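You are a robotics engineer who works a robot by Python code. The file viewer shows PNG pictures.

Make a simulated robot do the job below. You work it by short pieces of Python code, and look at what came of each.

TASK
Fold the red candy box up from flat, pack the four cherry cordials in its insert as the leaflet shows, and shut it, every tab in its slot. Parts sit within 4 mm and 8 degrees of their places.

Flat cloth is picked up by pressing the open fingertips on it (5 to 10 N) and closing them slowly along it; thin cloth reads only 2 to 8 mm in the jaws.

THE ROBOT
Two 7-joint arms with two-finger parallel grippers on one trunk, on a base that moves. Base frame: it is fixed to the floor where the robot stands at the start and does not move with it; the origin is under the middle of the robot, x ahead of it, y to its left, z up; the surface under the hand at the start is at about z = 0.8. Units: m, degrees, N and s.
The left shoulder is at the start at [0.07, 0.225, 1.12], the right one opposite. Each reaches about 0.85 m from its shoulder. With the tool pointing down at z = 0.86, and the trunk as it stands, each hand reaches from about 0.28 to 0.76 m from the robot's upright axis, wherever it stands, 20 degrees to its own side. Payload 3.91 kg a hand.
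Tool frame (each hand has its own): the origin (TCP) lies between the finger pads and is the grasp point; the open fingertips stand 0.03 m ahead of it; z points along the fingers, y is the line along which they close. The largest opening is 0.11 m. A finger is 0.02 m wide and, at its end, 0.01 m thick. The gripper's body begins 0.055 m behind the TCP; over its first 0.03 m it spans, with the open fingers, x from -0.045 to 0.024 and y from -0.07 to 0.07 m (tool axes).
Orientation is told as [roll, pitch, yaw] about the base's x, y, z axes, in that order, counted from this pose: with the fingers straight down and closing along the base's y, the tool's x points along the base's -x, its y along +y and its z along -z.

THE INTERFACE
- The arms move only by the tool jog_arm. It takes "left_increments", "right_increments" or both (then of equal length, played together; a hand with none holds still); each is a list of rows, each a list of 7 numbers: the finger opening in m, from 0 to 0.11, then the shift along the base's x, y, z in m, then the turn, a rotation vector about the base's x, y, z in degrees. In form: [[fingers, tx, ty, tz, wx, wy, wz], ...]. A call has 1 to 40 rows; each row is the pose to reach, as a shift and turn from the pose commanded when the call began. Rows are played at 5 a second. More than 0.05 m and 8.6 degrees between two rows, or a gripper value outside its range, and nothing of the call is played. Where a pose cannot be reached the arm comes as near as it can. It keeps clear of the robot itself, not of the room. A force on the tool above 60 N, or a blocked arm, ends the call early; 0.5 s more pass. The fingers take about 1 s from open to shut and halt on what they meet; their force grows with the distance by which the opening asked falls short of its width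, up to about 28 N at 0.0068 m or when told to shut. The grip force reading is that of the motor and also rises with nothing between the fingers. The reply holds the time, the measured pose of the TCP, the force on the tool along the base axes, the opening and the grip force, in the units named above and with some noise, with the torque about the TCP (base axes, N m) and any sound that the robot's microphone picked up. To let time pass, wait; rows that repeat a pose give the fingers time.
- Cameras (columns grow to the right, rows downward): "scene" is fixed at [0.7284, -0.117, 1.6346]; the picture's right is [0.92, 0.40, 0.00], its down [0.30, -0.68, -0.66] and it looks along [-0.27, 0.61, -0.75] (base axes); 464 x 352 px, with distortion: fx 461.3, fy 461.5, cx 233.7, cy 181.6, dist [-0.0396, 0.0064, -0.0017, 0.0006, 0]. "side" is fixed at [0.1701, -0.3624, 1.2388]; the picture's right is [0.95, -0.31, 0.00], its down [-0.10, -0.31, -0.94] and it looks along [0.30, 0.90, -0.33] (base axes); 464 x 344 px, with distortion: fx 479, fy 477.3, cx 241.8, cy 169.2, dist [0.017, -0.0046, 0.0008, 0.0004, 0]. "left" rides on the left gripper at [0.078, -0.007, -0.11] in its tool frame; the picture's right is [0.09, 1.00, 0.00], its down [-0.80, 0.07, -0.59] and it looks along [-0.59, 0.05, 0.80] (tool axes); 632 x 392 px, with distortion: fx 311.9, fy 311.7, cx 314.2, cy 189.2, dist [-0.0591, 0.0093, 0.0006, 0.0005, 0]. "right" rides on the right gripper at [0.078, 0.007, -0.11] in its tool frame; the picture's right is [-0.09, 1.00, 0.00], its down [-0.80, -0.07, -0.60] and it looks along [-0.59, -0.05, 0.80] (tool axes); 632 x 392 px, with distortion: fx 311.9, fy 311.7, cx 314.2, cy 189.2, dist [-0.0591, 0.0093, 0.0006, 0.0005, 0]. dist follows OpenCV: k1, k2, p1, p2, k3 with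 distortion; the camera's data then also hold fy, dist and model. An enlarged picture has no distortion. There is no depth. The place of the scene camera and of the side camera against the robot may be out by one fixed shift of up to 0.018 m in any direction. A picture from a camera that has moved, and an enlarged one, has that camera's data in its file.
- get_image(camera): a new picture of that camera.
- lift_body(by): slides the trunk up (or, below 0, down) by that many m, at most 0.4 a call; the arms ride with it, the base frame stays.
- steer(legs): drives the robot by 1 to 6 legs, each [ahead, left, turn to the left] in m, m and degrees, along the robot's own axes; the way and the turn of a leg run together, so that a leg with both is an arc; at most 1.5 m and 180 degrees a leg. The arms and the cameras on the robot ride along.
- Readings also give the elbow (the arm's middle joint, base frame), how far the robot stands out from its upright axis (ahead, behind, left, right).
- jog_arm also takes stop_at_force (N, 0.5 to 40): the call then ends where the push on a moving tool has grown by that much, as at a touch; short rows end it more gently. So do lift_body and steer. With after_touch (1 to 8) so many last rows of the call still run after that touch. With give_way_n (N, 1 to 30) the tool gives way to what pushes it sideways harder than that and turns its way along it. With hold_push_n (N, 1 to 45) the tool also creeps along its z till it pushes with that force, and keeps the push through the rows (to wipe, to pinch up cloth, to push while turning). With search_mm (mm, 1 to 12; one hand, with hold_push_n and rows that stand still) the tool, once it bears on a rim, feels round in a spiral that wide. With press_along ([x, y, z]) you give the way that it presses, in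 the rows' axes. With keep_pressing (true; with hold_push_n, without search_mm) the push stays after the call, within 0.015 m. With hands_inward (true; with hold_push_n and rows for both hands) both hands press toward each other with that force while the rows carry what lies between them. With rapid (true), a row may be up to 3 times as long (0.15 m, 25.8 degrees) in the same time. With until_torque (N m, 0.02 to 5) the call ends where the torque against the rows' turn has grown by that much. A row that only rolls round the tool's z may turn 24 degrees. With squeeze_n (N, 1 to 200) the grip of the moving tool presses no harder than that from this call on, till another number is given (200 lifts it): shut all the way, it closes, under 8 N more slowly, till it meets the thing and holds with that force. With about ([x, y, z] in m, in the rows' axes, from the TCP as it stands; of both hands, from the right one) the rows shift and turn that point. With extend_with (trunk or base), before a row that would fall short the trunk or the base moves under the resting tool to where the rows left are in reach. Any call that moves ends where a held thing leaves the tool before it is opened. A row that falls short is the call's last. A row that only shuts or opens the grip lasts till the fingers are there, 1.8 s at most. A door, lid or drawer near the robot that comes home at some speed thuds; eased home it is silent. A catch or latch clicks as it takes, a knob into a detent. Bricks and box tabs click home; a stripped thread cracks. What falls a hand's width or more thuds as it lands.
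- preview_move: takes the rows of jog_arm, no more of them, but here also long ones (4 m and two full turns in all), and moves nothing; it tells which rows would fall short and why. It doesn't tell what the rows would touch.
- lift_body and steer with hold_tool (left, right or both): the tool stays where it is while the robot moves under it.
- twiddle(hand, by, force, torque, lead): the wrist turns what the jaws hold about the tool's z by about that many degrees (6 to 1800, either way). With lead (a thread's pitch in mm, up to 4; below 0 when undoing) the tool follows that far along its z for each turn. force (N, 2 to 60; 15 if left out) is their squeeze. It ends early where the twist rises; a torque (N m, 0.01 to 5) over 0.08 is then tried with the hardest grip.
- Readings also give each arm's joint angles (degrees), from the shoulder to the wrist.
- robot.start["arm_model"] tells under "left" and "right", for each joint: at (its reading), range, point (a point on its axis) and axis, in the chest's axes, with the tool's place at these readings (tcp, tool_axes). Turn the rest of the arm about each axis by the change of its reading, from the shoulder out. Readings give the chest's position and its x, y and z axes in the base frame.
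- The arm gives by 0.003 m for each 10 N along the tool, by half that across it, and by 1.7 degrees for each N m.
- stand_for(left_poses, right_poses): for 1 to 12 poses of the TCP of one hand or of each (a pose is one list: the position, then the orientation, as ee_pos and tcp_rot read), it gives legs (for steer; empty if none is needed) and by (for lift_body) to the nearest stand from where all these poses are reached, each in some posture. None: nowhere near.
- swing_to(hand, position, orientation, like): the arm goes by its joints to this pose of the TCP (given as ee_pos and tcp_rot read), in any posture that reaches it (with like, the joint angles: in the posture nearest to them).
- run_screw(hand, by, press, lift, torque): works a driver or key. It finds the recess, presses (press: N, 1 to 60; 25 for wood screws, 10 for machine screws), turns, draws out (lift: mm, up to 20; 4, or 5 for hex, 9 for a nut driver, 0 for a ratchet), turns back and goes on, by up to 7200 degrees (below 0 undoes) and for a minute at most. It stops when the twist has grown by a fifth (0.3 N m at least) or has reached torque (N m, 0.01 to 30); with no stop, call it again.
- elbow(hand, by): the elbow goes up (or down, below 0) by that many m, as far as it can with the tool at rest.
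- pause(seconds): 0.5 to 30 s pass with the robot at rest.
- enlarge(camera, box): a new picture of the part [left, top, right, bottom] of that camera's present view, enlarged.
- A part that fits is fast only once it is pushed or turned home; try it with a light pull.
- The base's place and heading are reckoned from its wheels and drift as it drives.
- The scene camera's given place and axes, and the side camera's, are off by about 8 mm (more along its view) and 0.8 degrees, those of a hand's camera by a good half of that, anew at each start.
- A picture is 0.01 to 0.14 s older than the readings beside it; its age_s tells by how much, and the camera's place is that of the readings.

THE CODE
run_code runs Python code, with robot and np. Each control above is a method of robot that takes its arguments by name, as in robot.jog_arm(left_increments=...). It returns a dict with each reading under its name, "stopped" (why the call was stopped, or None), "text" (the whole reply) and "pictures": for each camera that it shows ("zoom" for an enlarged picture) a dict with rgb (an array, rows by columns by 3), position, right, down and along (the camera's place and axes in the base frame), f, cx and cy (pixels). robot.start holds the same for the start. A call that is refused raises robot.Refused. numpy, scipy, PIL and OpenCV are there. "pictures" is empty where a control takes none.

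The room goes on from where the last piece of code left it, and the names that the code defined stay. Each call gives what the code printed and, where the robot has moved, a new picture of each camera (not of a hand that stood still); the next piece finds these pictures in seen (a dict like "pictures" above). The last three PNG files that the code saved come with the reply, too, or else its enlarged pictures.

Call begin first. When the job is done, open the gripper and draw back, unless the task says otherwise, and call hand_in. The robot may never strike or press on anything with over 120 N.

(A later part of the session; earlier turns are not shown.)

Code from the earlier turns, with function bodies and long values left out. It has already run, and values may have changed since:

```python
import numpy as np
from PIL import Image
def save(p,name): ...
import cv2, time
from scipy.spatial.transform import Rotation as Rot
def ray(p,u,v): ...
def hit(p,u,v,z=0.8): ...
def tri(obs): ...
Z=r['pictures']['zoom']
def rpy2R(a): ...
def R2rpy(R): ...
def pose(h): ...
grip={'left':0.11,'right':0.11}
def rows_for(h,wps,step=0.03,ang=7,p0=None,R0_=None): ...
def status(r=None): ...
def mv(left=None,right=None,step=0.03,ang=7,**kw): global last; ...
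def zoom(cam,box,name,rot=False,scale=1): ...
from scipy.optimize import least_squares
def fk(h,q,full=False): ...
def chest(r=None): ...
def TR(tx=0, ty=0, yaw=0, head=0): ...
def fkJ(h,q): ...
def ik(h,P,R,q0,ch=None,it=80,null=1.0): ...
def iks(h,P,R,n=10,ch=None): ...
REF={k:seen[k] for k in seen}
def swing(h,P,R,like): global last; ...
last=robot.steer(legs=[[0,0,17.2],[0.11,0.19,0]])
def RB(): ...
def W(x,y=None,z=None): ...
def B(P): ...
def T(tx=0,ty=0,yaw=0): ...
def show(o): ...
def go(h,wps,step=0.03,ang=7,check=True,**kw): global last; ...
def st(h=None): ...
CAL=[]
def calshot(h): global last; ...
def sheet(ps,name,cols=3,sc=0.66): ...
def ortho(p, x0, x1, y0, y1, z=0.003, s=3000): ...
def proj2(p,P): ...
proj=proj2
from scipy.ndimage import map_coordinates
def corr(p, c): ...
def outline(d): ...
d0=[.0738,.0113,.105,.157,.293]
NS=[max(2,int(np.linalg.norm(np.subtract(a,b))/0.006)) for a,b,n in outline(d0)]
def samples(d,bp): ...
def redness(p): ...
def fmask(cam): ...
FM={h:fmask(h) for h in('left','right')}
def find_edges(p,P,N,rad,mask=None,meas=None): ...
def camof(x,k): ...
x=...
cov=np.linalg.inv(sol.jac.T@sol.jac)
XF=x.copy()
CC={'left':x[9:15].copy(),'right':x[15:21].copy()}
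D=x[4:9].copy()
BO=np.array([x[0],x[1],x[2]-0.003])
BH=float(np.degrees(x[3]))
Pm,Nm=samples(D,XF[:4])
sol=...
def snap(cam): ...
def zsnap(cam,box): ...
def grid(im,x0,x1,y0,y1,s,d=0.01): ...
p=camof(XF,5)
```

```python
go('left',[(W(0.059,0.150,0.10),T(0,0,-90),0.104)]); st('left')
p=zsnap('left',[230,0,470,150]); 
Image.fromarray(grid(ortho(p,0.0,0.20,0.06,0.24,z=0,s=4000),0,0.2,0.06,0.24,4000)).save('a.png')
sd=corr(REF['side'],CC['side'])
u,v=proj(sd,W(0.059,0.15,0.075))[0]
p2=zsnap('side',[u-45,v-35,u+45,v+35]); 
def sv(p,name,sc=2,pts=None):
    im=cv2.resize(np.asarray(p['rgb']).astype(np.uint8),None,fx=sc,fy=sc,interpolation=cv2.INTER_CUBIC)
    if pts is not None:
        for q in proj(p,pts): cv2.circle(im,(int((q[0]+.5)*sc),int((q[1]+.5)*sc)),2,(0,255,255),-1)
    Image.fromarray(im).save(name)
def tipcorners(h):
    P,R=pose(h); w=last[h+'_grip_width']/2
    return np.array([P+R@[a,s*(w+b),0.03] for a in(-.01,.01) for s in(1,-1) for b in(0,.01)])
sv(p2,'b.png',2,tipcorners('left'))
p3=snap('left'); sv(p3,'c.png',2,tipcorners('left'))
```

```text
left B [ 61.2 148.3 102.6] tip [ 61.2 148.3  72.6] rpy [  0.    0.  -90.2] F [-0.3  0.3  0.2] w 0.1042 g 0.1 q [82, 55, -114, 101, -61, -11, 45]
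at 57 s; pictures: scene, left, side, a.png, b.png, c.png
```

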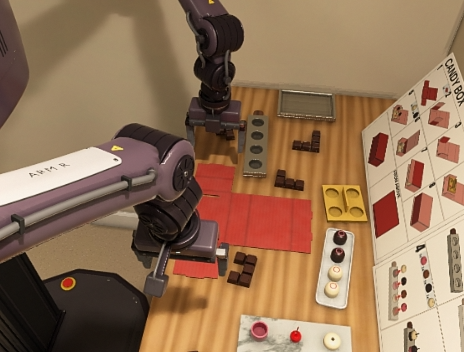

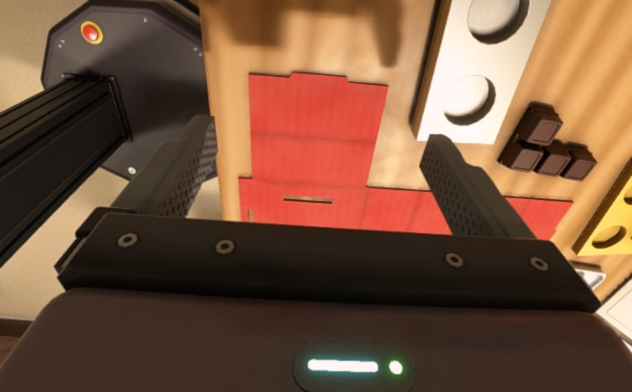

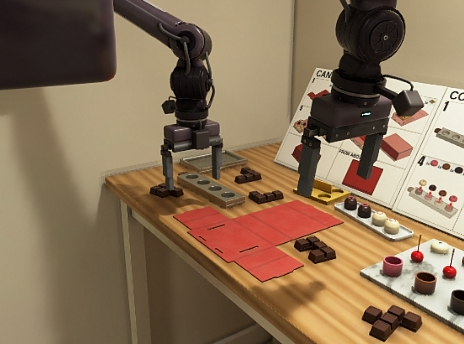

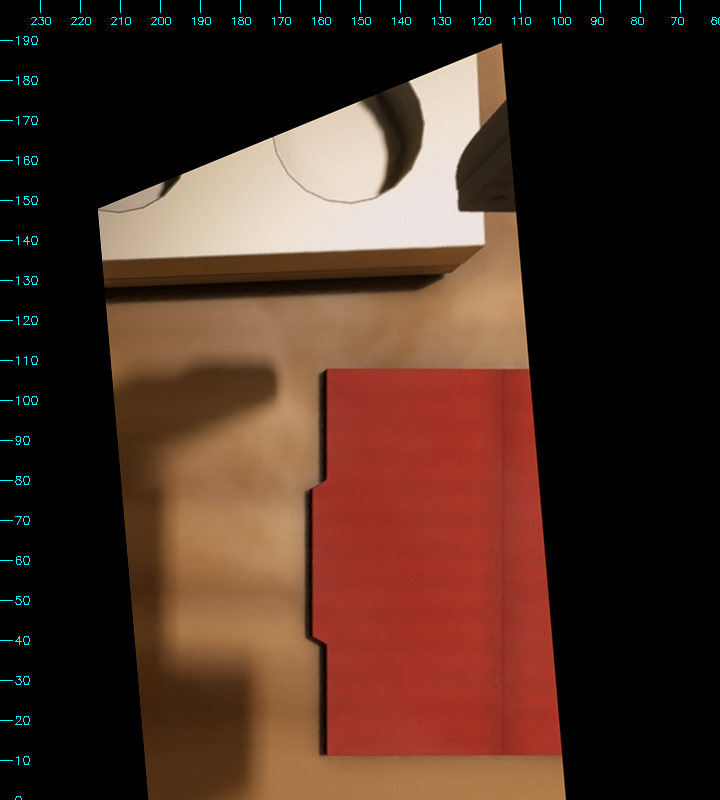

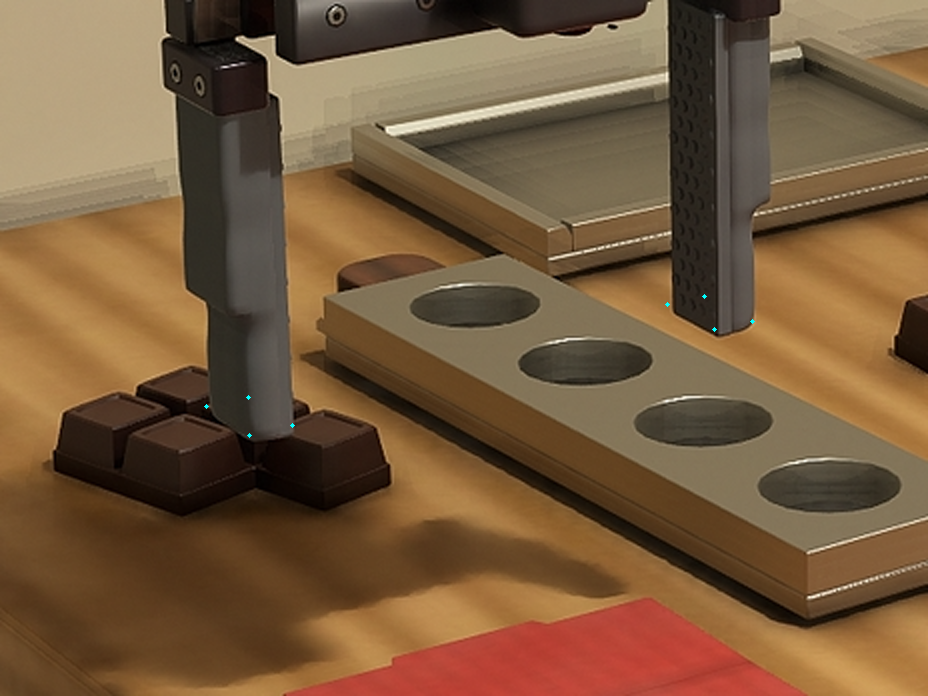

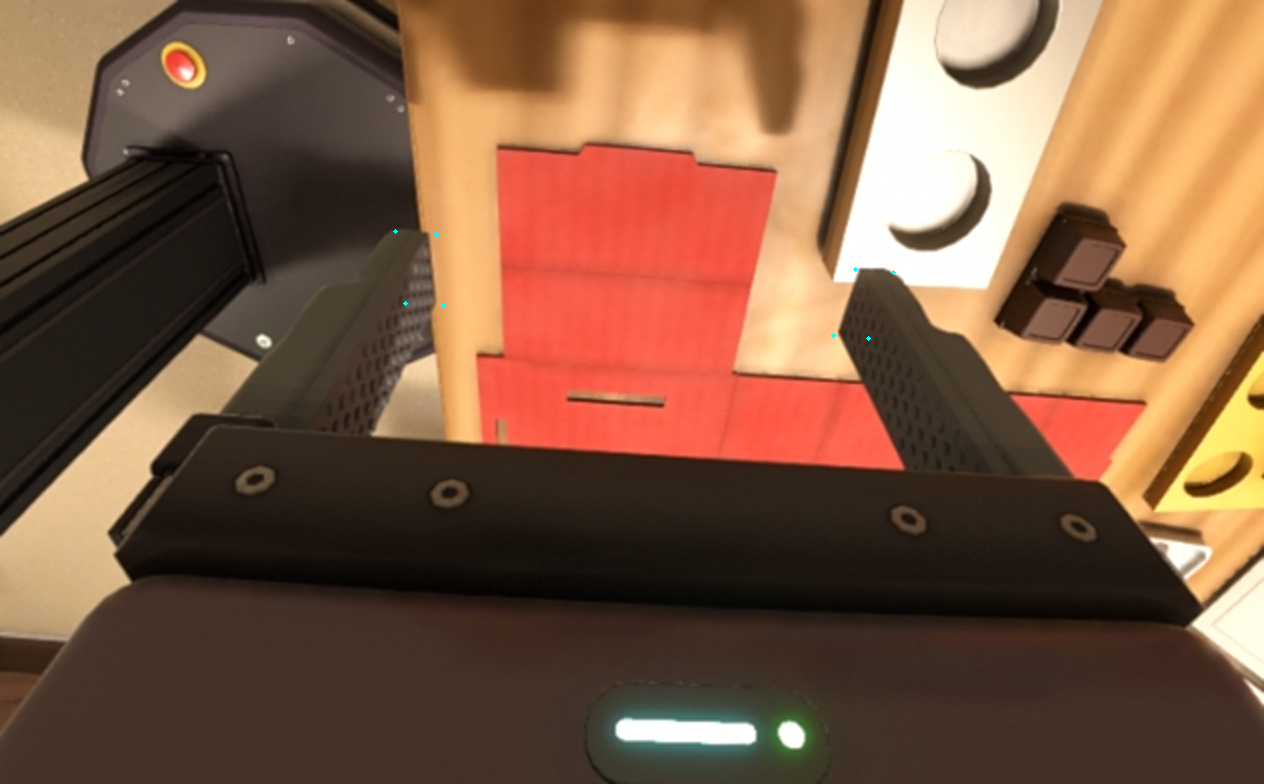

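```python
def at(Pb,R,off=(0,0,0.03)):
    # TCP position so that the tool point off lies at box-frame point Pb
    return W(Pb)-R@np.array(off,float)
def fine(h,P,R,g=None,tol=0.0006,n=3):
    for i in range(n):
        p,r=pose(h)
        if i and np.linalg.norm(p-P)<tol and np.degrees(np.linalg.norm(Rot.from_matrix(R@r.T).as_rotvec()))<0.4: break
        go(h,[(P,R,g)],check=(i==0))
def rel(h,d,g=None,n=1,**kw):
    # shift in box axes, from the commanded pose
    global last
    d=RB()@np.array(d,float); g=grip[h] if g is None else g; grip[h]=g
    last=robot.jog_arm(**{h+'_increments':[[g,*[float(v) for v in d*(i+1)/n],0,0,0] for i in range(n)]},**kw); return last
def extra(r=None):
    r=r or last
    for l in r['text'].split('\n'):
        if not l.startswith(('t:','left_','right_','trunk','robot x','stands','chest','left joints','right joints')): print('>>',l)
go('left',[(W(0.059,0.19,0.12),T(-20,0,-90))])
Rh=T(30,0,90)
go('right',[(at((0.059,-0.06,0.08),Rh,(0.01,0,0.03)),Rh,0.05)])
fine('right',at((0.059,-0.03,0.015),Rh,(0.01,0,0.03)),Rh); st('right')
rel('right',(0,0,-0.02),n=20,stop_at_force=3); extra(); st('right')
P,R=pose('right'); print('contact edge',B(P+R@[0.01,0,0.03])*1000)
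```

```text
right B [ 58.9 -35.7  44.9] tip [ 59.  -20.8  18.9] rpy [  0.1 -29.9  89.7] F [-0.8 -1.   0.9] w 0.0496 g 0.1 q [73, 11, -122, 80, -25, 0, 68]
>> stopped in row 10 (right hand): the force on the tool changed by as much as was asked; the commanded pose now lies on the row's line, as far along as the tool got
right B [ 59.5 -36.2  36.4] tip [ 59.6 -21.3  10.4] rpy [  0.1 -29.9  89.7] F [0.2 0.6 0.2] w 0.0496 g 0.1 q [72, 10, -122, 79, -24, 0, 67]
contact edge [ 59.5075 -29.92     5.4568]
at 66 s; pictures: scene, right, left, side
```

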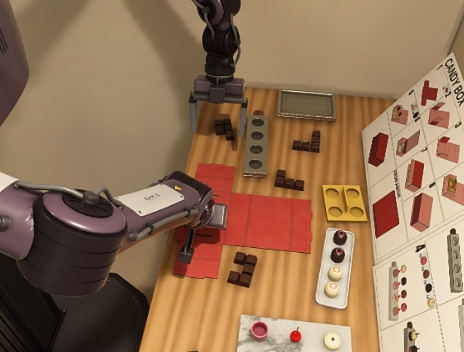

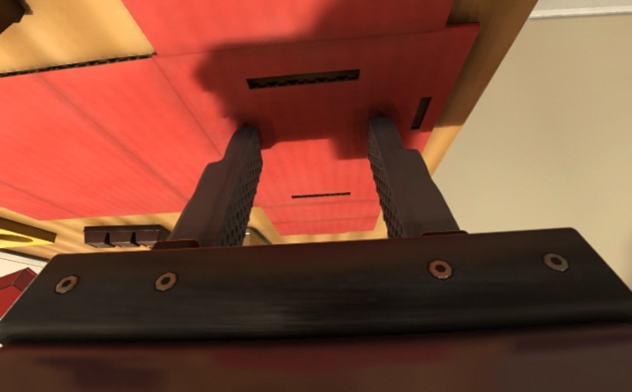

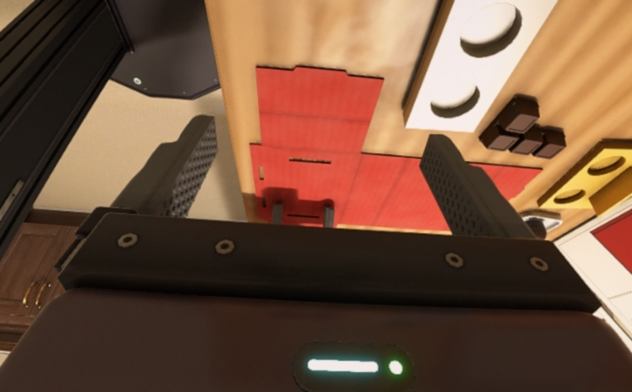

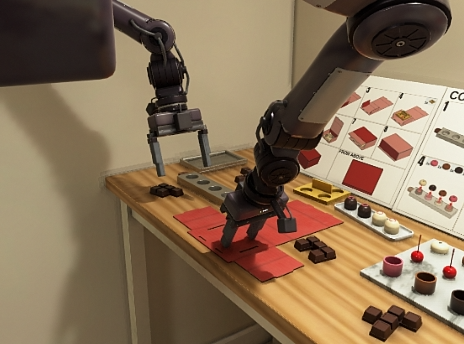

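```python
def F(h,s=0.6):
    global last
    last=robot.pause(seconds=s); return np.array(last[h+'_ft_force'])@RB()
for i in range(8):
    rel('right',(0,0,-0.0007)); f=F('right'); P,R=pose('right'); print((B(P+R@[0.01,0,0.03])*1000).round(1),f.round(1),last['right_torque'],last['chest position'])
    if f[2]>11: break
```

```text
[ 59.7 -29.6   5.3] [ 1.2 -0.7  2.6] [-0.01, -0.01, -0.02] [0.0538, 0.2155, 1.3444]
[ 59.7 -29.5   5.3] [-0.5 -0.3  3.4] [0.01, 0.02, -0.01] [0.0536, 0.2156, 1.3444]
[ 59.7 -29.6   5.2] [-0.1 -1.6  6. ] [0.01, -0.05, 0.02] [0.0538, 0.2143, 1.3445]
[ 59.7 -29.5   5.2] [-1.2 -1.4  5.6] [-0.01, 0.0, -0.02] [0.0538, 0.2143, 1.3445]
[ 59.8 -29.5   5.1] [-0.5 -1.9  7. ] [-0.01, 0.0, 0.03] [0.0535, 0.214, 1.3445]
[ 59.7 -29.5   5.1] [ 0.1 -3.4  7.8] [0.01, -0.01, -0.01] [0.0535, 0.214, 1.3445]
[ 59.7 -29.5   5.1] [-1.3 -2.9 10. ] [-0.02, -0.03, 0.04] [0.0527, 0.2122, 1.3448]
[ 59.7 -29.4   5. ] [-1.9 -2.1 11.5] [0.01, 0.01, -0.03] [0.0524, 0.2123, 1.3448]
at 74 s; pictures: scene, side
```

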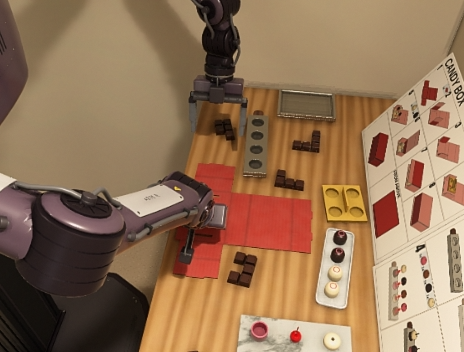

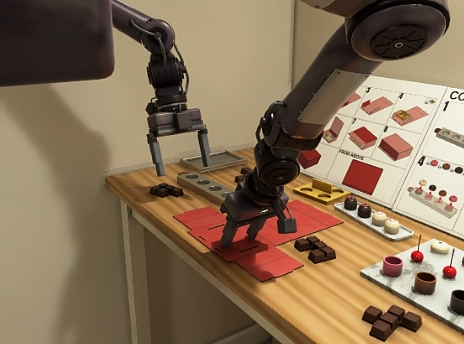

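```python
x=XF.copy()
P,N=samples(x[4:9],x[:4]); OB=[find_edges(camof(x,k),P,N,3,FM[CAL[k]['cam']]) for k in range(len(CAL))]
def res(x):
    P,N=samples(x[4:9],x[:4]); r=[]
    for k,o in enumerate(OB):
        e=((proj(camof(x,k),P[o[:,0].astype(int)])-o[:,1:3])*o[:,3:5]).sum(1); r.append(np.sign(e)*np.sqrt(np.log1p((e/.75)**2))*.75)
    pr=np.tile([.003,.003,.006]+[.006]*3,2); pe=np.tile([.0003]*3+[.0012]*3,len(CAL))
    return np.r_[np.concatenate(r),x[9:21]/pr,x[21:]/pe,(x[2]-0.8031)/0.0002]
sol=least_squares(res,x,x_scale=1e-3,max_nfev=15); x=sol.x; XF=x.copy()
print(x[:3],np.degrees(x[3]),x[4:9]*1000,x[9:12]*1000,np.degrees(x[12:15]),x[15:18]*1000,np.degrees(x[18:21]))
CC['left']=x[9:15].copy();CC['right']=x[15:21].copy(); D=x[4:9].copy()
BO=np.array([x[0],x[1],0.8002]); BH=float(np.degrees(x[3])); BO0=BO.copy(); BH0=BH
Pm,Nm=samples(D,XF[:4])
for cam in('scene','side'):
    p=REF[cam]; c=CC[cam]
    for rad in(5,3):
        o=find_edges(corr(p,c),Pm,Nm,rad)
        def res(c):
            e=((proj(corr(p,c),Pm[o[:,0].astype(int)])-o[:,1:3])*o[:,3:5]).sum(1)
            return np.r_[np.sign(e)*np.sqrt(np.log1p((e/(rad/4))**2))*(rad/4)/.3,c/np.array([.012]*3+[.01]*3)]
        c=least_squares(res,c,x_scale=1e-3).x
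    CC[cam]=c
Rl=T(-30,0,-90); OC=(0.01,0,0.03)
go('left',[(at((0.059,0.155,0.04),Rl,OC),Rl,0.104)])
fine('left',at((0.059,0.155,0.010),Rl,OC),Rl); st()
p3=snap('left'); sv(p3,'a.png',2,tipcorners('left'))
```

```text
[0.3604 0.4339 0.8031] 16.933513615835157 [ 73.9622  11.5147 105.4789 158.74   294.5405] [-3.9766  4.5286  2.8866] [-0.0555  0.1062  0.0032] [ 0.6696  1.9088 13.2256] [-0.2144  0.0979 -0.4922]
left B [ 60.7 163.2  40.2] tip [ 60.7 148.2  14.2] rpy [  0.1 -30.1 -90.4] F [ 0.7  0.1 -0.7] w 0.1042 g 0.0 q [66, 61, -110, 84, -36, 20, 23]
right B [ 58.8 -35.9  33.9] tip [ 58.8 -20.8   8. ] rpy [  0.1 -30.2  89.8] F [-2.6 -1.5 12.3] w 0.0496 g 0.0 q [72, 10, -122, 78, -24, 0, 67]
at 76 s; pictures: scene, left, side, a.png
```

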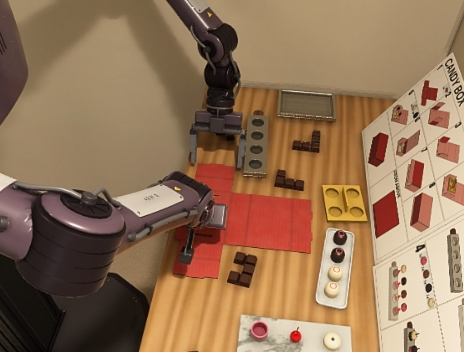

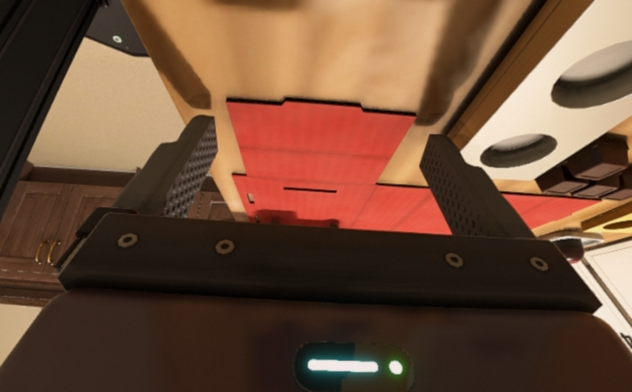

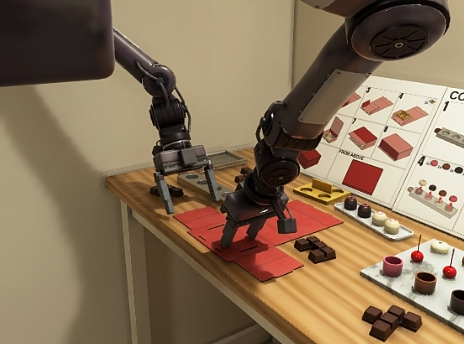

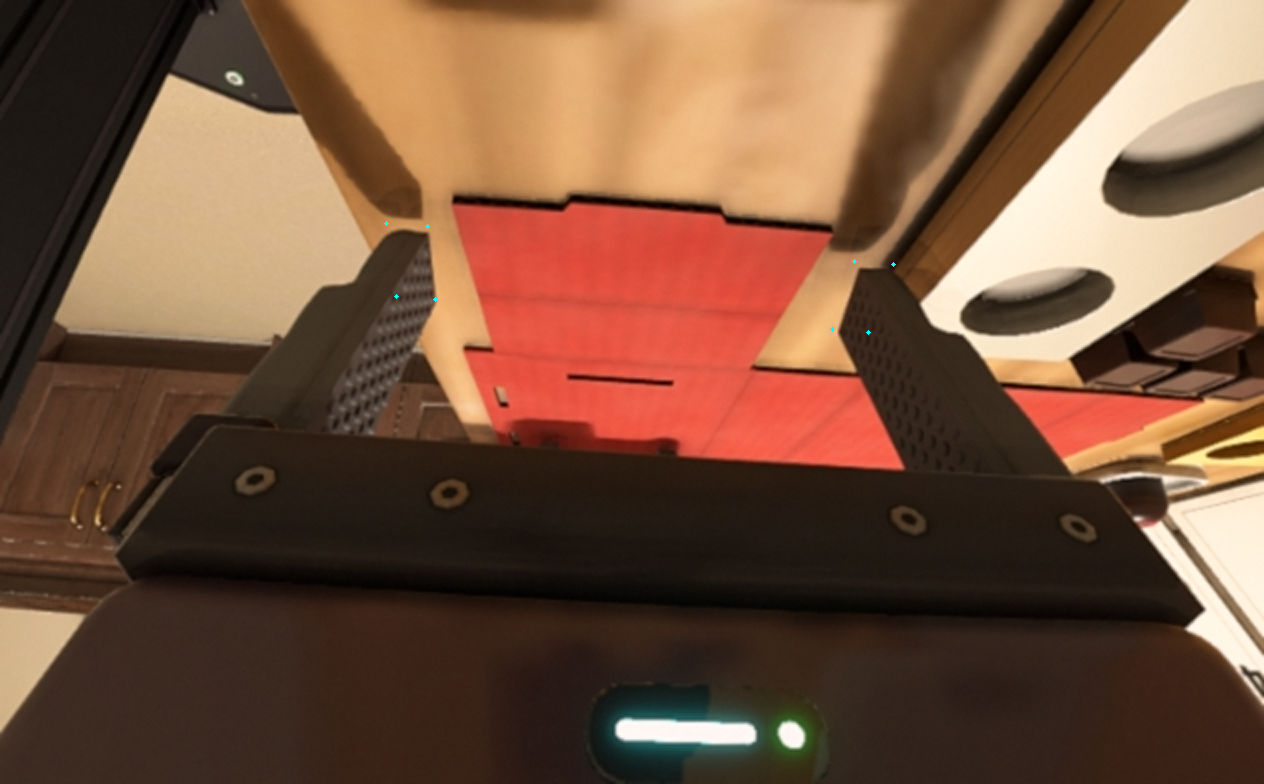

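```python
def tp(h,off=OC):
    P,R=pose(h); return B(P+R@np.array(off,float))
rel('left',(-0.002,-0.002,-0.003)); print(tp('left')*1000)
rel('left',(0,0,-0.010),n=14,stop_at_force=2.5); extra(); print(tp('left')*1000,F('left'))
for i in range(4):
    f=F('left')
    if f[2]>1.5: break
    rel('left',(0,0,-0.0007)); print(tp('left')*1000,f)
rel('left',(0,0,0),g=0.085,n=4,squeeze_n=15); extra(); st(); print(tp('left')*1000)
def lookside(Pb,name,half=40,pts=None,cam='side',sc=2):
    sd=corr(REF[cam],CC[cam]); u,v=proj(sd,W(Pb))[0]
    p=zsnap(cam,[u-half,v-half*.75,u+half,v+half*.75]); sv(p,name,sc,pts); return p
lookside((0.05,0.12,0.02),'a.png',pts=tipcorners('left'))
```

```text
[ 58.5008 155.4486   6.6305]
>> stopped in row 12 (left hand): the force on the tool changed by as much as was asked; the commanded pose now lies on the row's line, as far along as the tool got
[ 58.5261 155.3241   1.2304] [-0.2579  0.183  -0.4   ]
[ 58.3636 155.424    0.9416] [-0.6322 -0.0166  0.    ]
left B [ 57.2 161.9  31.7] tip [ 57.3 147.    5.7] rpy [  0.3 -29.9 -90.1] F [-1.5 -0.2  4.4] w 0.0929 g 13.4 q [65, 60, -110, 83, -35, 20, 23]
right B [ 58.8 -37.   33.2] tip [ 58.9 -22.    7.2] rpy [  0.1 -30.1  89.8] F [0.1 1.1 3.1] w 0.0494 g 0.0 q [72, 10, -122, 78, -24, 0, 67]
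[ 57.3515 155.6196   0.7086]
at 84 s; pictures: scene, left, side, a.png
```

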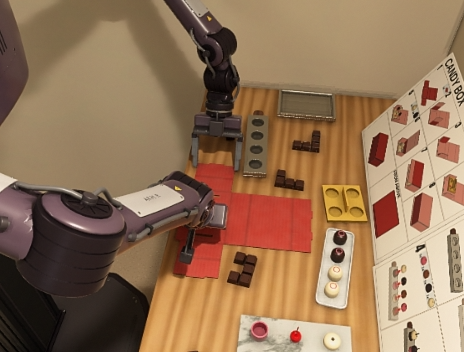

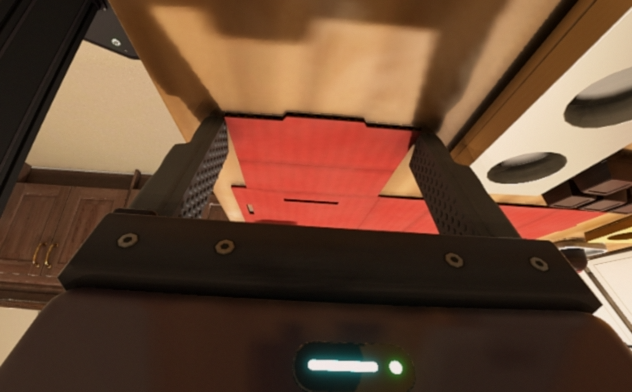

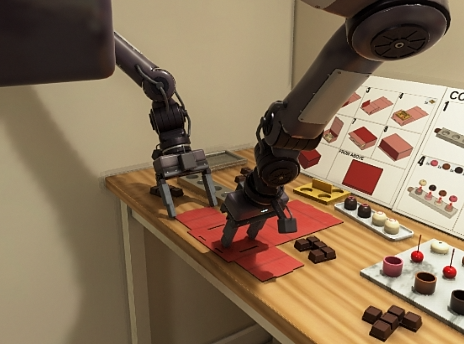

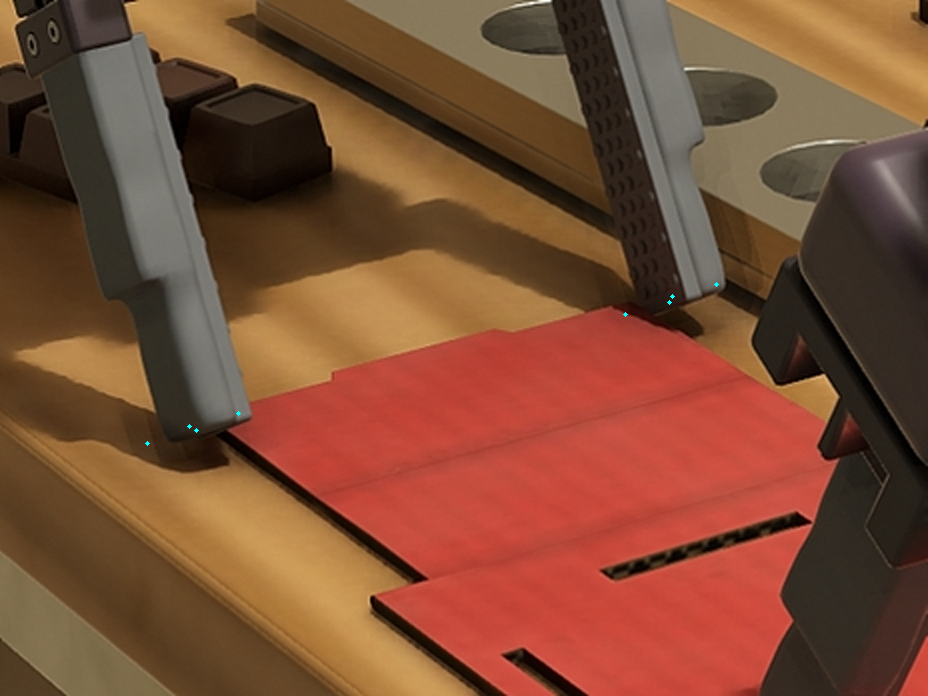

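```python
def press(h,n=12,rows=5):
    global last
    last=robot.jog_arm(**{h+'_increments':[[grip[h],0,0,0,0,0,0]]*rows},hold_push_n=n,keep_pressing=True,press_along=[0,0,-1]); extra(); return last
press('right'); st()
def arc_rows(h,c,axis,a_pos,a_rot,pivot=OC,n=None,shift=(0,0,0)):
    # tool point 'pivot' goes round the line (c, axis) by a_pos; the tool turns by a_rot about the same axis
    P,R=pose(h); pv=np.array(pivot,float); q=P+R@pv; C=W(c); ax=RB()@np.array(axis,float)
    n=n or int(np.ceil(max(abs(a_pos),abs(a_rot))/3)); rows=[]
    for i in range(1,n+1):
        qi=C+Rot.from_rotvec(ax*np.radians(a_pos*i/n)).apply(q-C)+RB()@np.array(shift)*i/n
        Ri=Rot.from_rotvec(ax*np.radians(a_rot*i/n)).as_matrix()@R
        rows.append([grip[h],*[float(v) for v in qi-Ri@pv-P],*[float(v) for v in ax*a_rot*i/n]])
    return rows
def run(h,rows,check=True,**kw):
    global last
    if check:
        t=robot.preview_move(**{h+'_increments':rows})['text']
        if 'every row is in reach' not in t: print('PREVIEW',t); raise RuntimeError('unreachable')
    grip[h]=rows[-1][0]
    last=robot.jog_arm(**{h+'_increments':rows},**kw); extra(); return last
run('left',arc_rows('left',(0.059,0.074,0.002),(1,0,0),20,20)); st(); print(F('left',1.5),np.array(last['left_torque'])@RB())
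run('left',arc_rows('left',(0.059,0.074,0.002),(1,0,0),15,15)); st(); print(F('left',1.5),np.array(last['left_torque'])@RB())
lookside((0.05,0.10,0.03),'a.png')
```

```text
left B [ 57.2 161.9  31.8] tip [ 57.4 147.    5.8] rpy [  0.4 -29.9 -90.2] F [-0.  -0.4  3.3] w 0.0929 g 12.6 q [64, 60, -110, 83, -35, 20, 23]
right B [ 58.8 -37.1  32.9] tip [ 58.8 -21.9   7. ] rpy [  0.2 -30.4  89.7] F [-2.8 -1.1 11.2] w 0.0494 g 0.1 q [71, 10, -122, 78, -24, 1, 66]
left B [ 58.7 148.2  57.1] tip [ 58.7 143.2  27.5] rpy [  0.1  -9.5 -90.2] F [-1.5  2.6 -1.7] w 0.0929 g 12.6 q [72, 57, -110, 94, -50, -5, 34]
right B [ 59.  -36.7  32.9] tip [ 59.1 -21.6   7. ] rpy [  0.  -30.3  89.7] F [-1.4 -1.8 12.6] w 0.0494 g 0.0 q [71, 10, -122, 78, -24, 1, 66]
[-1.6926  3.0241 -0.5   ] [ 0.099  -0.1556  0.04  ]
left B [ 57.8 130.1  74.3] tip [ 57.8 132.8  44.4] rpy [  0.1   5.3 -90. ] F [ 1.9  1.6 -1.7] w 0.0929 g 13.0 q [75, 48, -110, 97, -64, -17, 48]
right B [ 59.1 -36.6  32.9] tip [ 59.1 -21.4   7.1] rpy [  0.1 -30.5  89.7] F [-1.2 -1.  11.7] w 0.0494 g 0.1 q [71, 10, -122, 78, -24, 1, 66]
[ 0.57    1.1854 -1.4   ] [0.0616 0.0649 0.13  ]
at 91 s; pictures: scene, left, side, a.png
```

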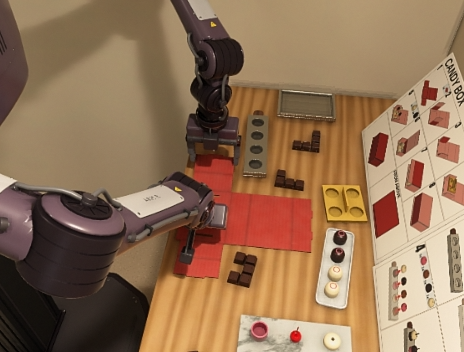

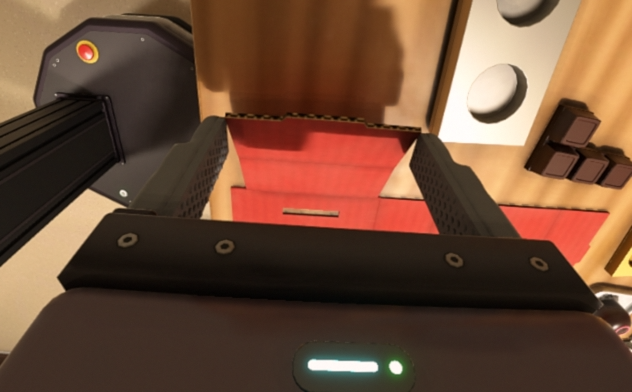

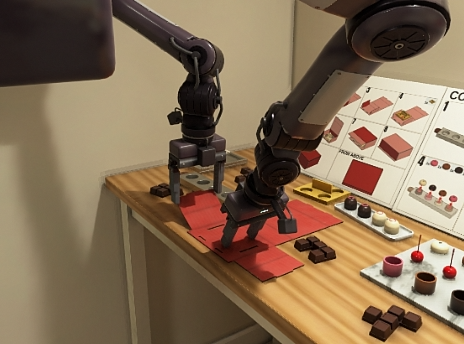

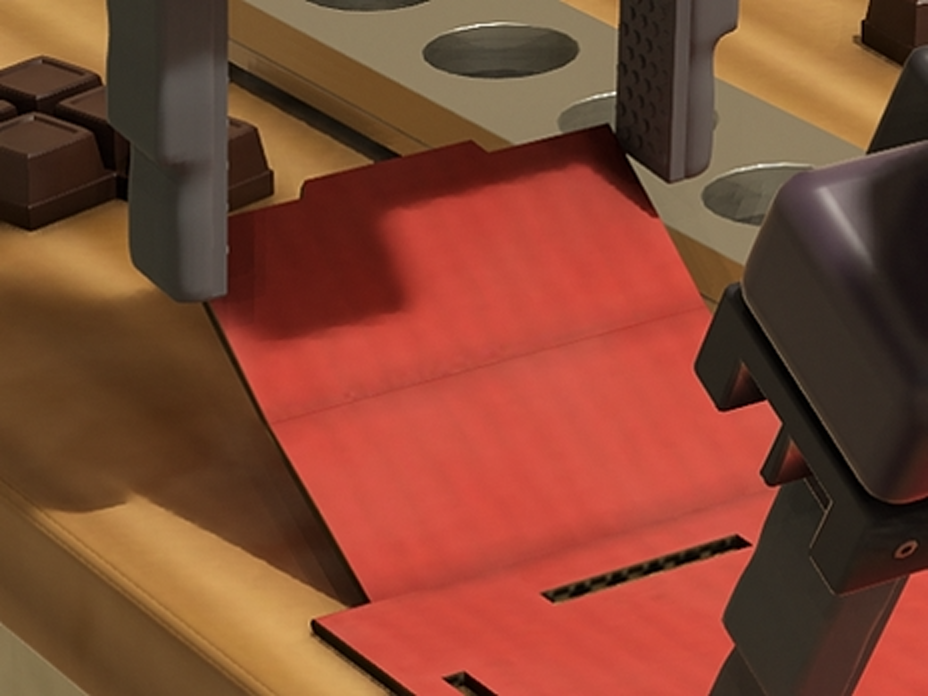

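```python
run('left',arc_rows('left',(0.059,0.074,0.002),(1,0,0),18,0)); st('left'); print(F('left',1.5),np.array(last['left_torque'])@RB(),tp('left'))
run('left',arc_rows('left',(0.059,0.074,0.002),(1,0,0),18,0)); st(); print(F('left',1.5),np.array(last['left_torque'])@RB(),tp('left'))
lookside((0.05,0.08,0.04),'a.png')
```

```text
left B [ 58.  111.8  95.6] tip [ 57.9 114.5  65.7] rpy [ -0.1   5.2 -90. ] F [-0.  -0.4 -3.5] w 0.0929 g 13.5 q [77, 46, -110, 99, -67, -16, 53]
[ 0.3744  0.1996 -3.4   ] [-0.0046  0.0537  0.03  ] [0.058  0.1246 0.0664]
left B [ 58.7  89.8 107.3] tip [58.7 92.5 77.4] rpy [  0.    5.2 -89.9] F [-0.   1.4 -3.3] w 0.093 g 13.4 q [78, 44, -108, 100, -70, -16, 57]
right B [ 59.3 -35.6  34.2] tip [ 59.3 -20.3   8.4] rpy [  0.  -30.5  89.9] F [-1.3 -1.3 12.1] w 0.0494 g 0.0 q [71, 10, -122, 78, -24, 1, 66]
[ 0.7613  1.1271 -3.8   ] [ 0.0021  0.0412 -0.01  ] [0.059  0.1025 0.0781]
at 97 s; pictures: scene, left, side, a.png
```

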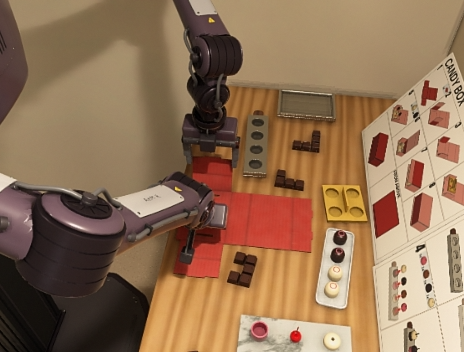

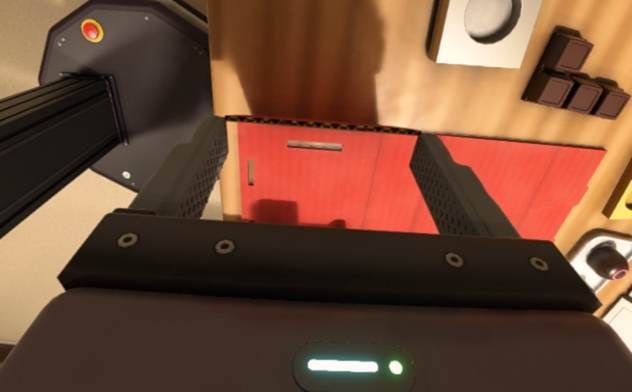

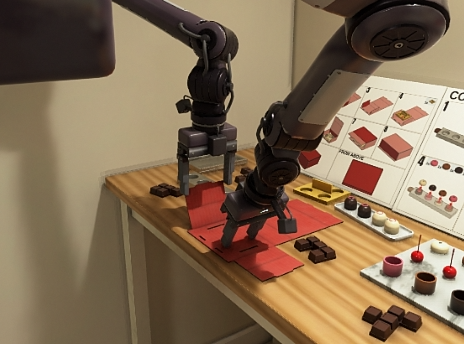

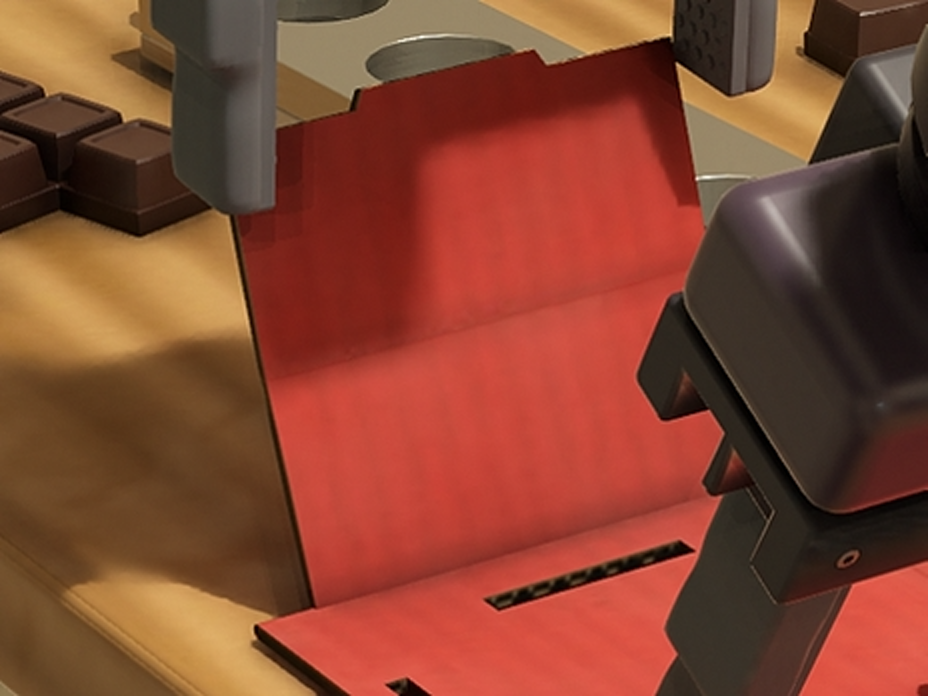

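```python
run('left',arc_rows('left',(0.059,0.074,0.002),(1,0,0),30,0,shift=(0,0,-0.0008))); st('left'); print(F('left',1.5),np.array(last['left_torque'])@RB(),tp('left'))
pa=lookside((0.05,0.08,0.04),'a.png')
rel('left',(0,0,0),g=0.108,n=3); F('left',1.0); st()
pb=lookside((0.05,0.08,0.04),'b.png')
```

```text
left B [ 59.   48.5 110.2] tip [59.  51.2 80.3] rpy [ -0.1   5.2 -89.8] F [ 1.7  1.9 -3.6] w 0.093 g 13.2 q [77, 37, -106, 99, -72, -17, 62]
[ 2.475  0.919 -3.9  ] [0.0595 0.0237 0.05  ] [0.0588 0.0611 0.0812]
left B [ 57.7  47.8 110.8] tip [57.7 50.4 80.9] rpy [ -0.1   5.  -90.4] F [0.7 0.4 0.7] w 0.1079 g 0.0 q [77, 37, -107, 99, -72, -16, 62]
right B [ 59.2 -35.8  33.9] tip [ 59.2 -20.5   8.1] rpy [  0.1 -30.5  90. ] F [-0.7 -1.3 12.2] w 0.0494 g 0.1 q [71, 10, -122, 78, -24, 1, 66]
at 103 s; pictures: scene, left, side, a.png, b.png
```

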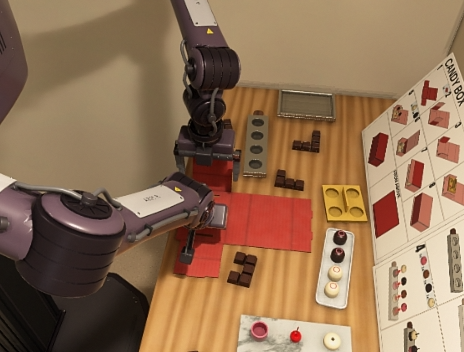

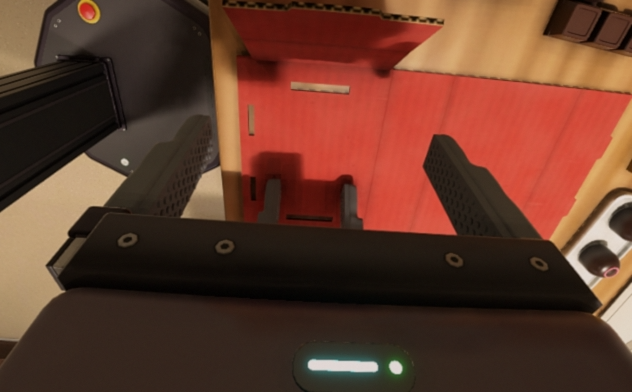

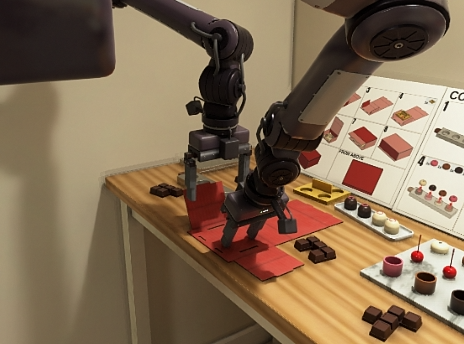

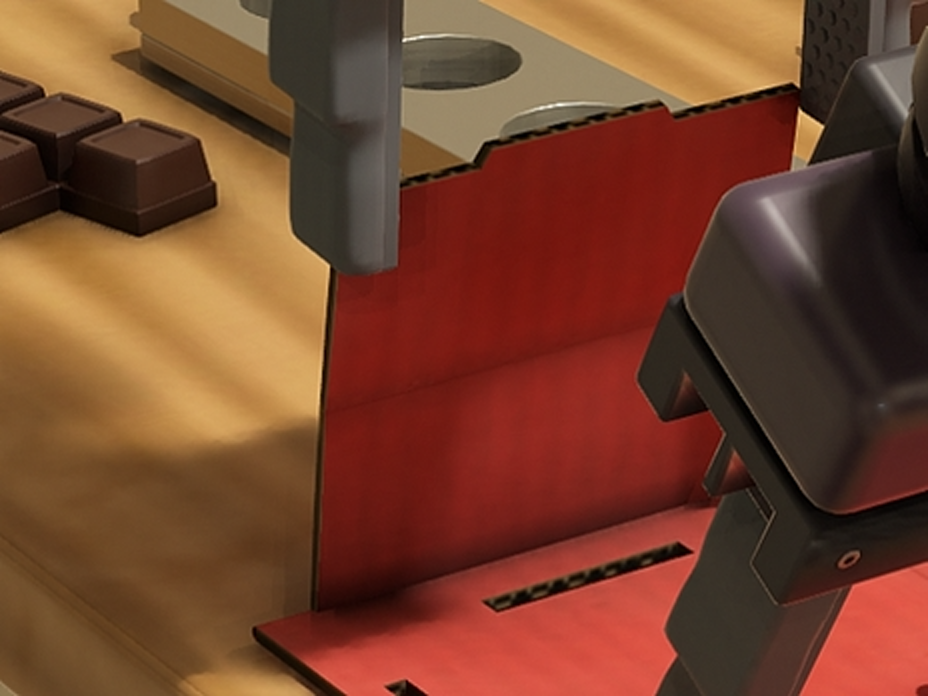

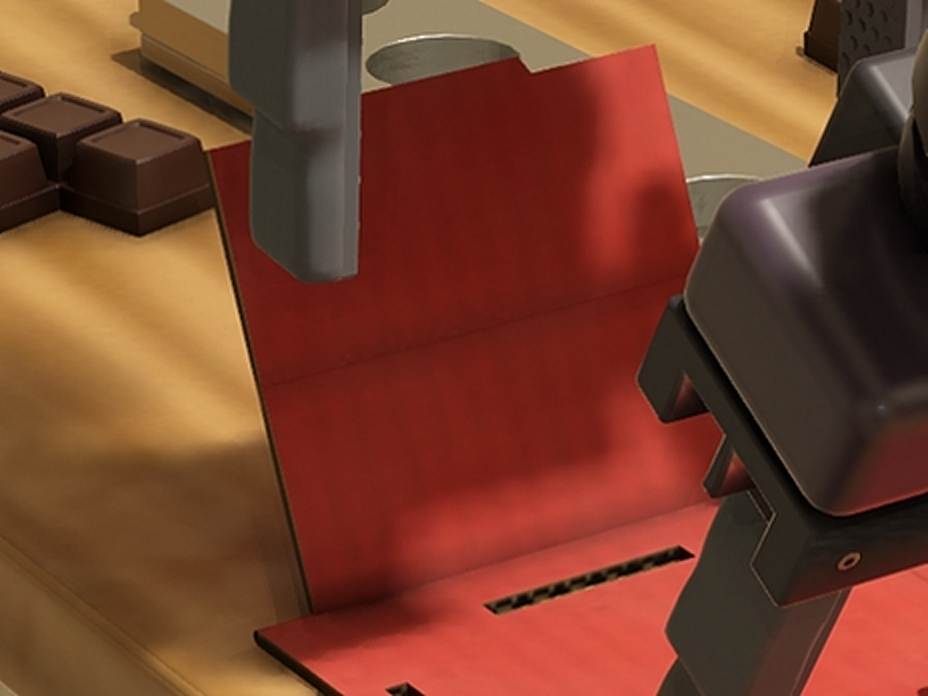

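```python
def prof(p,name,X=0.0115,y0=0.02,y1=0.14,z0=-0.01,z1=0.10,s=6000):
    ys=np.arange(y1,y0,-1/s); zs=np.arange(z1,z0,-1/s)
    Zg,Yg=np.meshgrid(zs,ys,indexing='ij')
    uv=proj(p,W(np.stack([np.full(Zg.size,X),Yg.ravel(),Zg.ravel()],1))).reshape(*Zg.shape,2).astype(np.float32)
    im=cv2.remap(np.asarray(p['rgb']).astype(np.uint8),uv[...,0],uv[...,1],cv2.INTER_CUBIC)
    im=grid(im,z0,z1,y0,y1,s)
    for zz in np.arange(np.ceil(z0/.01)*.01,z1,.01):
        for yy in np.arange(np.ceil(y0/.01)*.01,y1,.01): cv2.circle(im,(int(round((y1-yy)*s)),int(round((z1-zz)*s))),1,(0,255,255),-1)
    if name: Image.fromarray(im).save(name)
    return im
def onX(p,u,v,X):
    o,d=ray(p,u,v); o=B(o); d=d@RB(); return o+d*(X-o[0])/d[0]
def onY(p,u,v,Y):
    o,d=ray(p,u,v); o=B(o); d=d@RB(); return o+d*(Y-o[1])/d[1]
def onZ(p,u,v,z):
    o,d=ray(p,u,v); o=B(o); d=d@RB(); return o+d*(z-o[2])/d[2]
Image.fromarray(np.hstack([prof(pa,None,s=5000),prof(pb,None,s=5000)])).save('a.png')
pl=snap('left')
print(onX(pl,444,21,0.1055)*1000,onX(pl,222,4,0.0115)*1000)
for u,v in [(207,152),(262,387),(314,612)]: print(onX(pb,u/2,v/2,0.0115)*1000)
print(onX(pb,654/2,45/2,0.1055)*1000)
Image.fromarray(grid(ortho(pl,-0.01,0.17,-0.09,0.09,s=4000),-0.01,0.17,-0.09,0.09,4000)).save('b.png')
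```

```text
[105.5    108.3896  82.6706] [ 11.5    106.7956  77.2546]
[ 11.5    102.2505  79.6292]
[11.5    85.2559 41.5587]
[11.5    69.2455  5.0729]
[105.5    105.3545  78.776 ]
at 103 s; pictures: a.png, b.png
```

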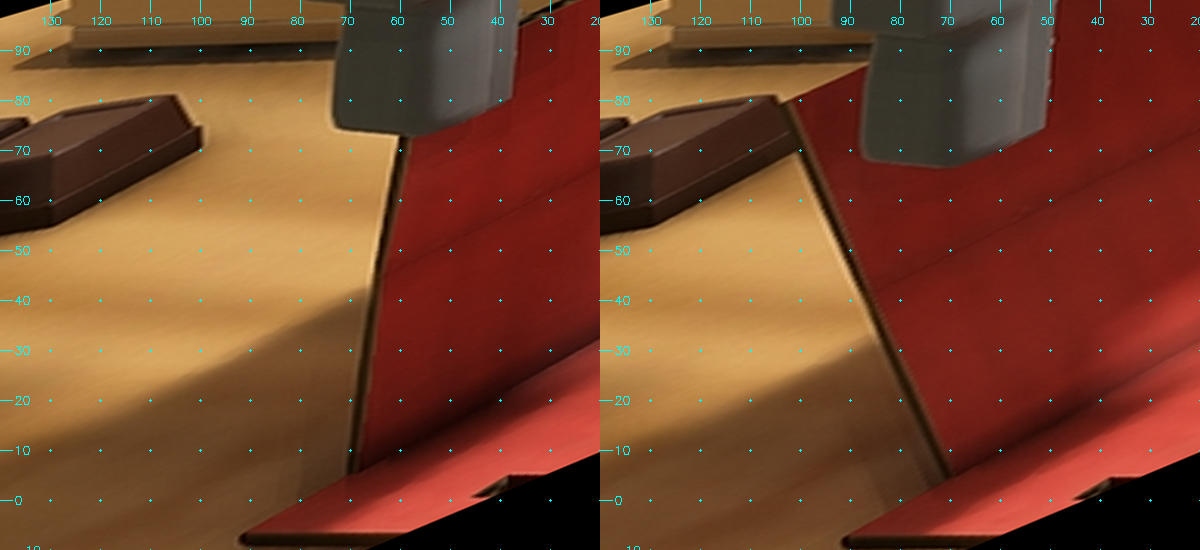

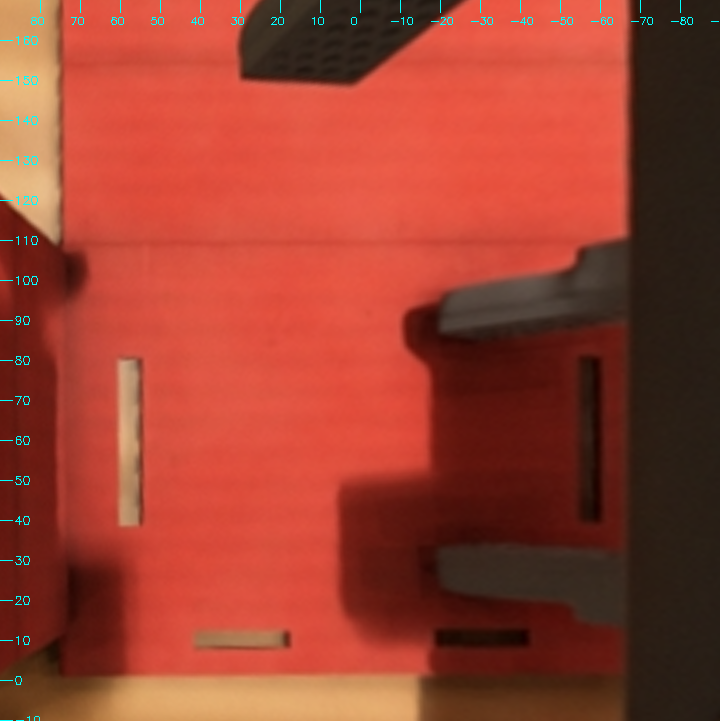

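```python
HY,HZ,L1=0.0740,0.0015,0.043; XM=0.059
def chain(s,t1,t2,r):
    a,b=np.radians([t1,t2])
    return np.array([XM,s*(HY+L1*np.cos(a)+r*np.cos(b)),HZ+L1*np.sin(a)+r*np.sin(b)])
PV=(0.0075,0,0.026); RP=0.0362
def cpose(s,t1,t2,lean,r=None,pv=None):
    R=T(s*lean,0,-90*s); return at(chain(s,t1,t2,r or RP),R,pv or PV),R
def cpath(h,s,a,b,n,g=None):
    wps=[(*cpose(s,*(np.array(a)+(np.array(b)-np.array(a))*i/n)),g) for i in range(1,n+1)]
    return rows_for(h,wps,step=0.03,ang=8)
P,R=cpose(1,66,66,-25)
go('left',[(P+[0,0,0.015],R,0.106)]); fine('left',P,R); st('left'); print(tp('left',PV)*1000,chain(1,66,66,RP)*1000)
pl=snap('left'); sv(pl,'a.png',2)
pb=lookside((0.05,0.08,0.04),'b.png')
```

```text
left B [ 59.4 109.   99.5] tip [59.1 96.2 72.4] rpy [ -0.4 -25.2 -90.1] F [ 0.  -0.2  0.1] w 0.1079 g 0.1 q [70, 62, -104, 98, -46, 8, 33]
[ 59.1958 104.6928  72.7817] [ 59.     106.2135  73.8528]
at 106 s; pictures: scene, left, side, a.png, b.png
```

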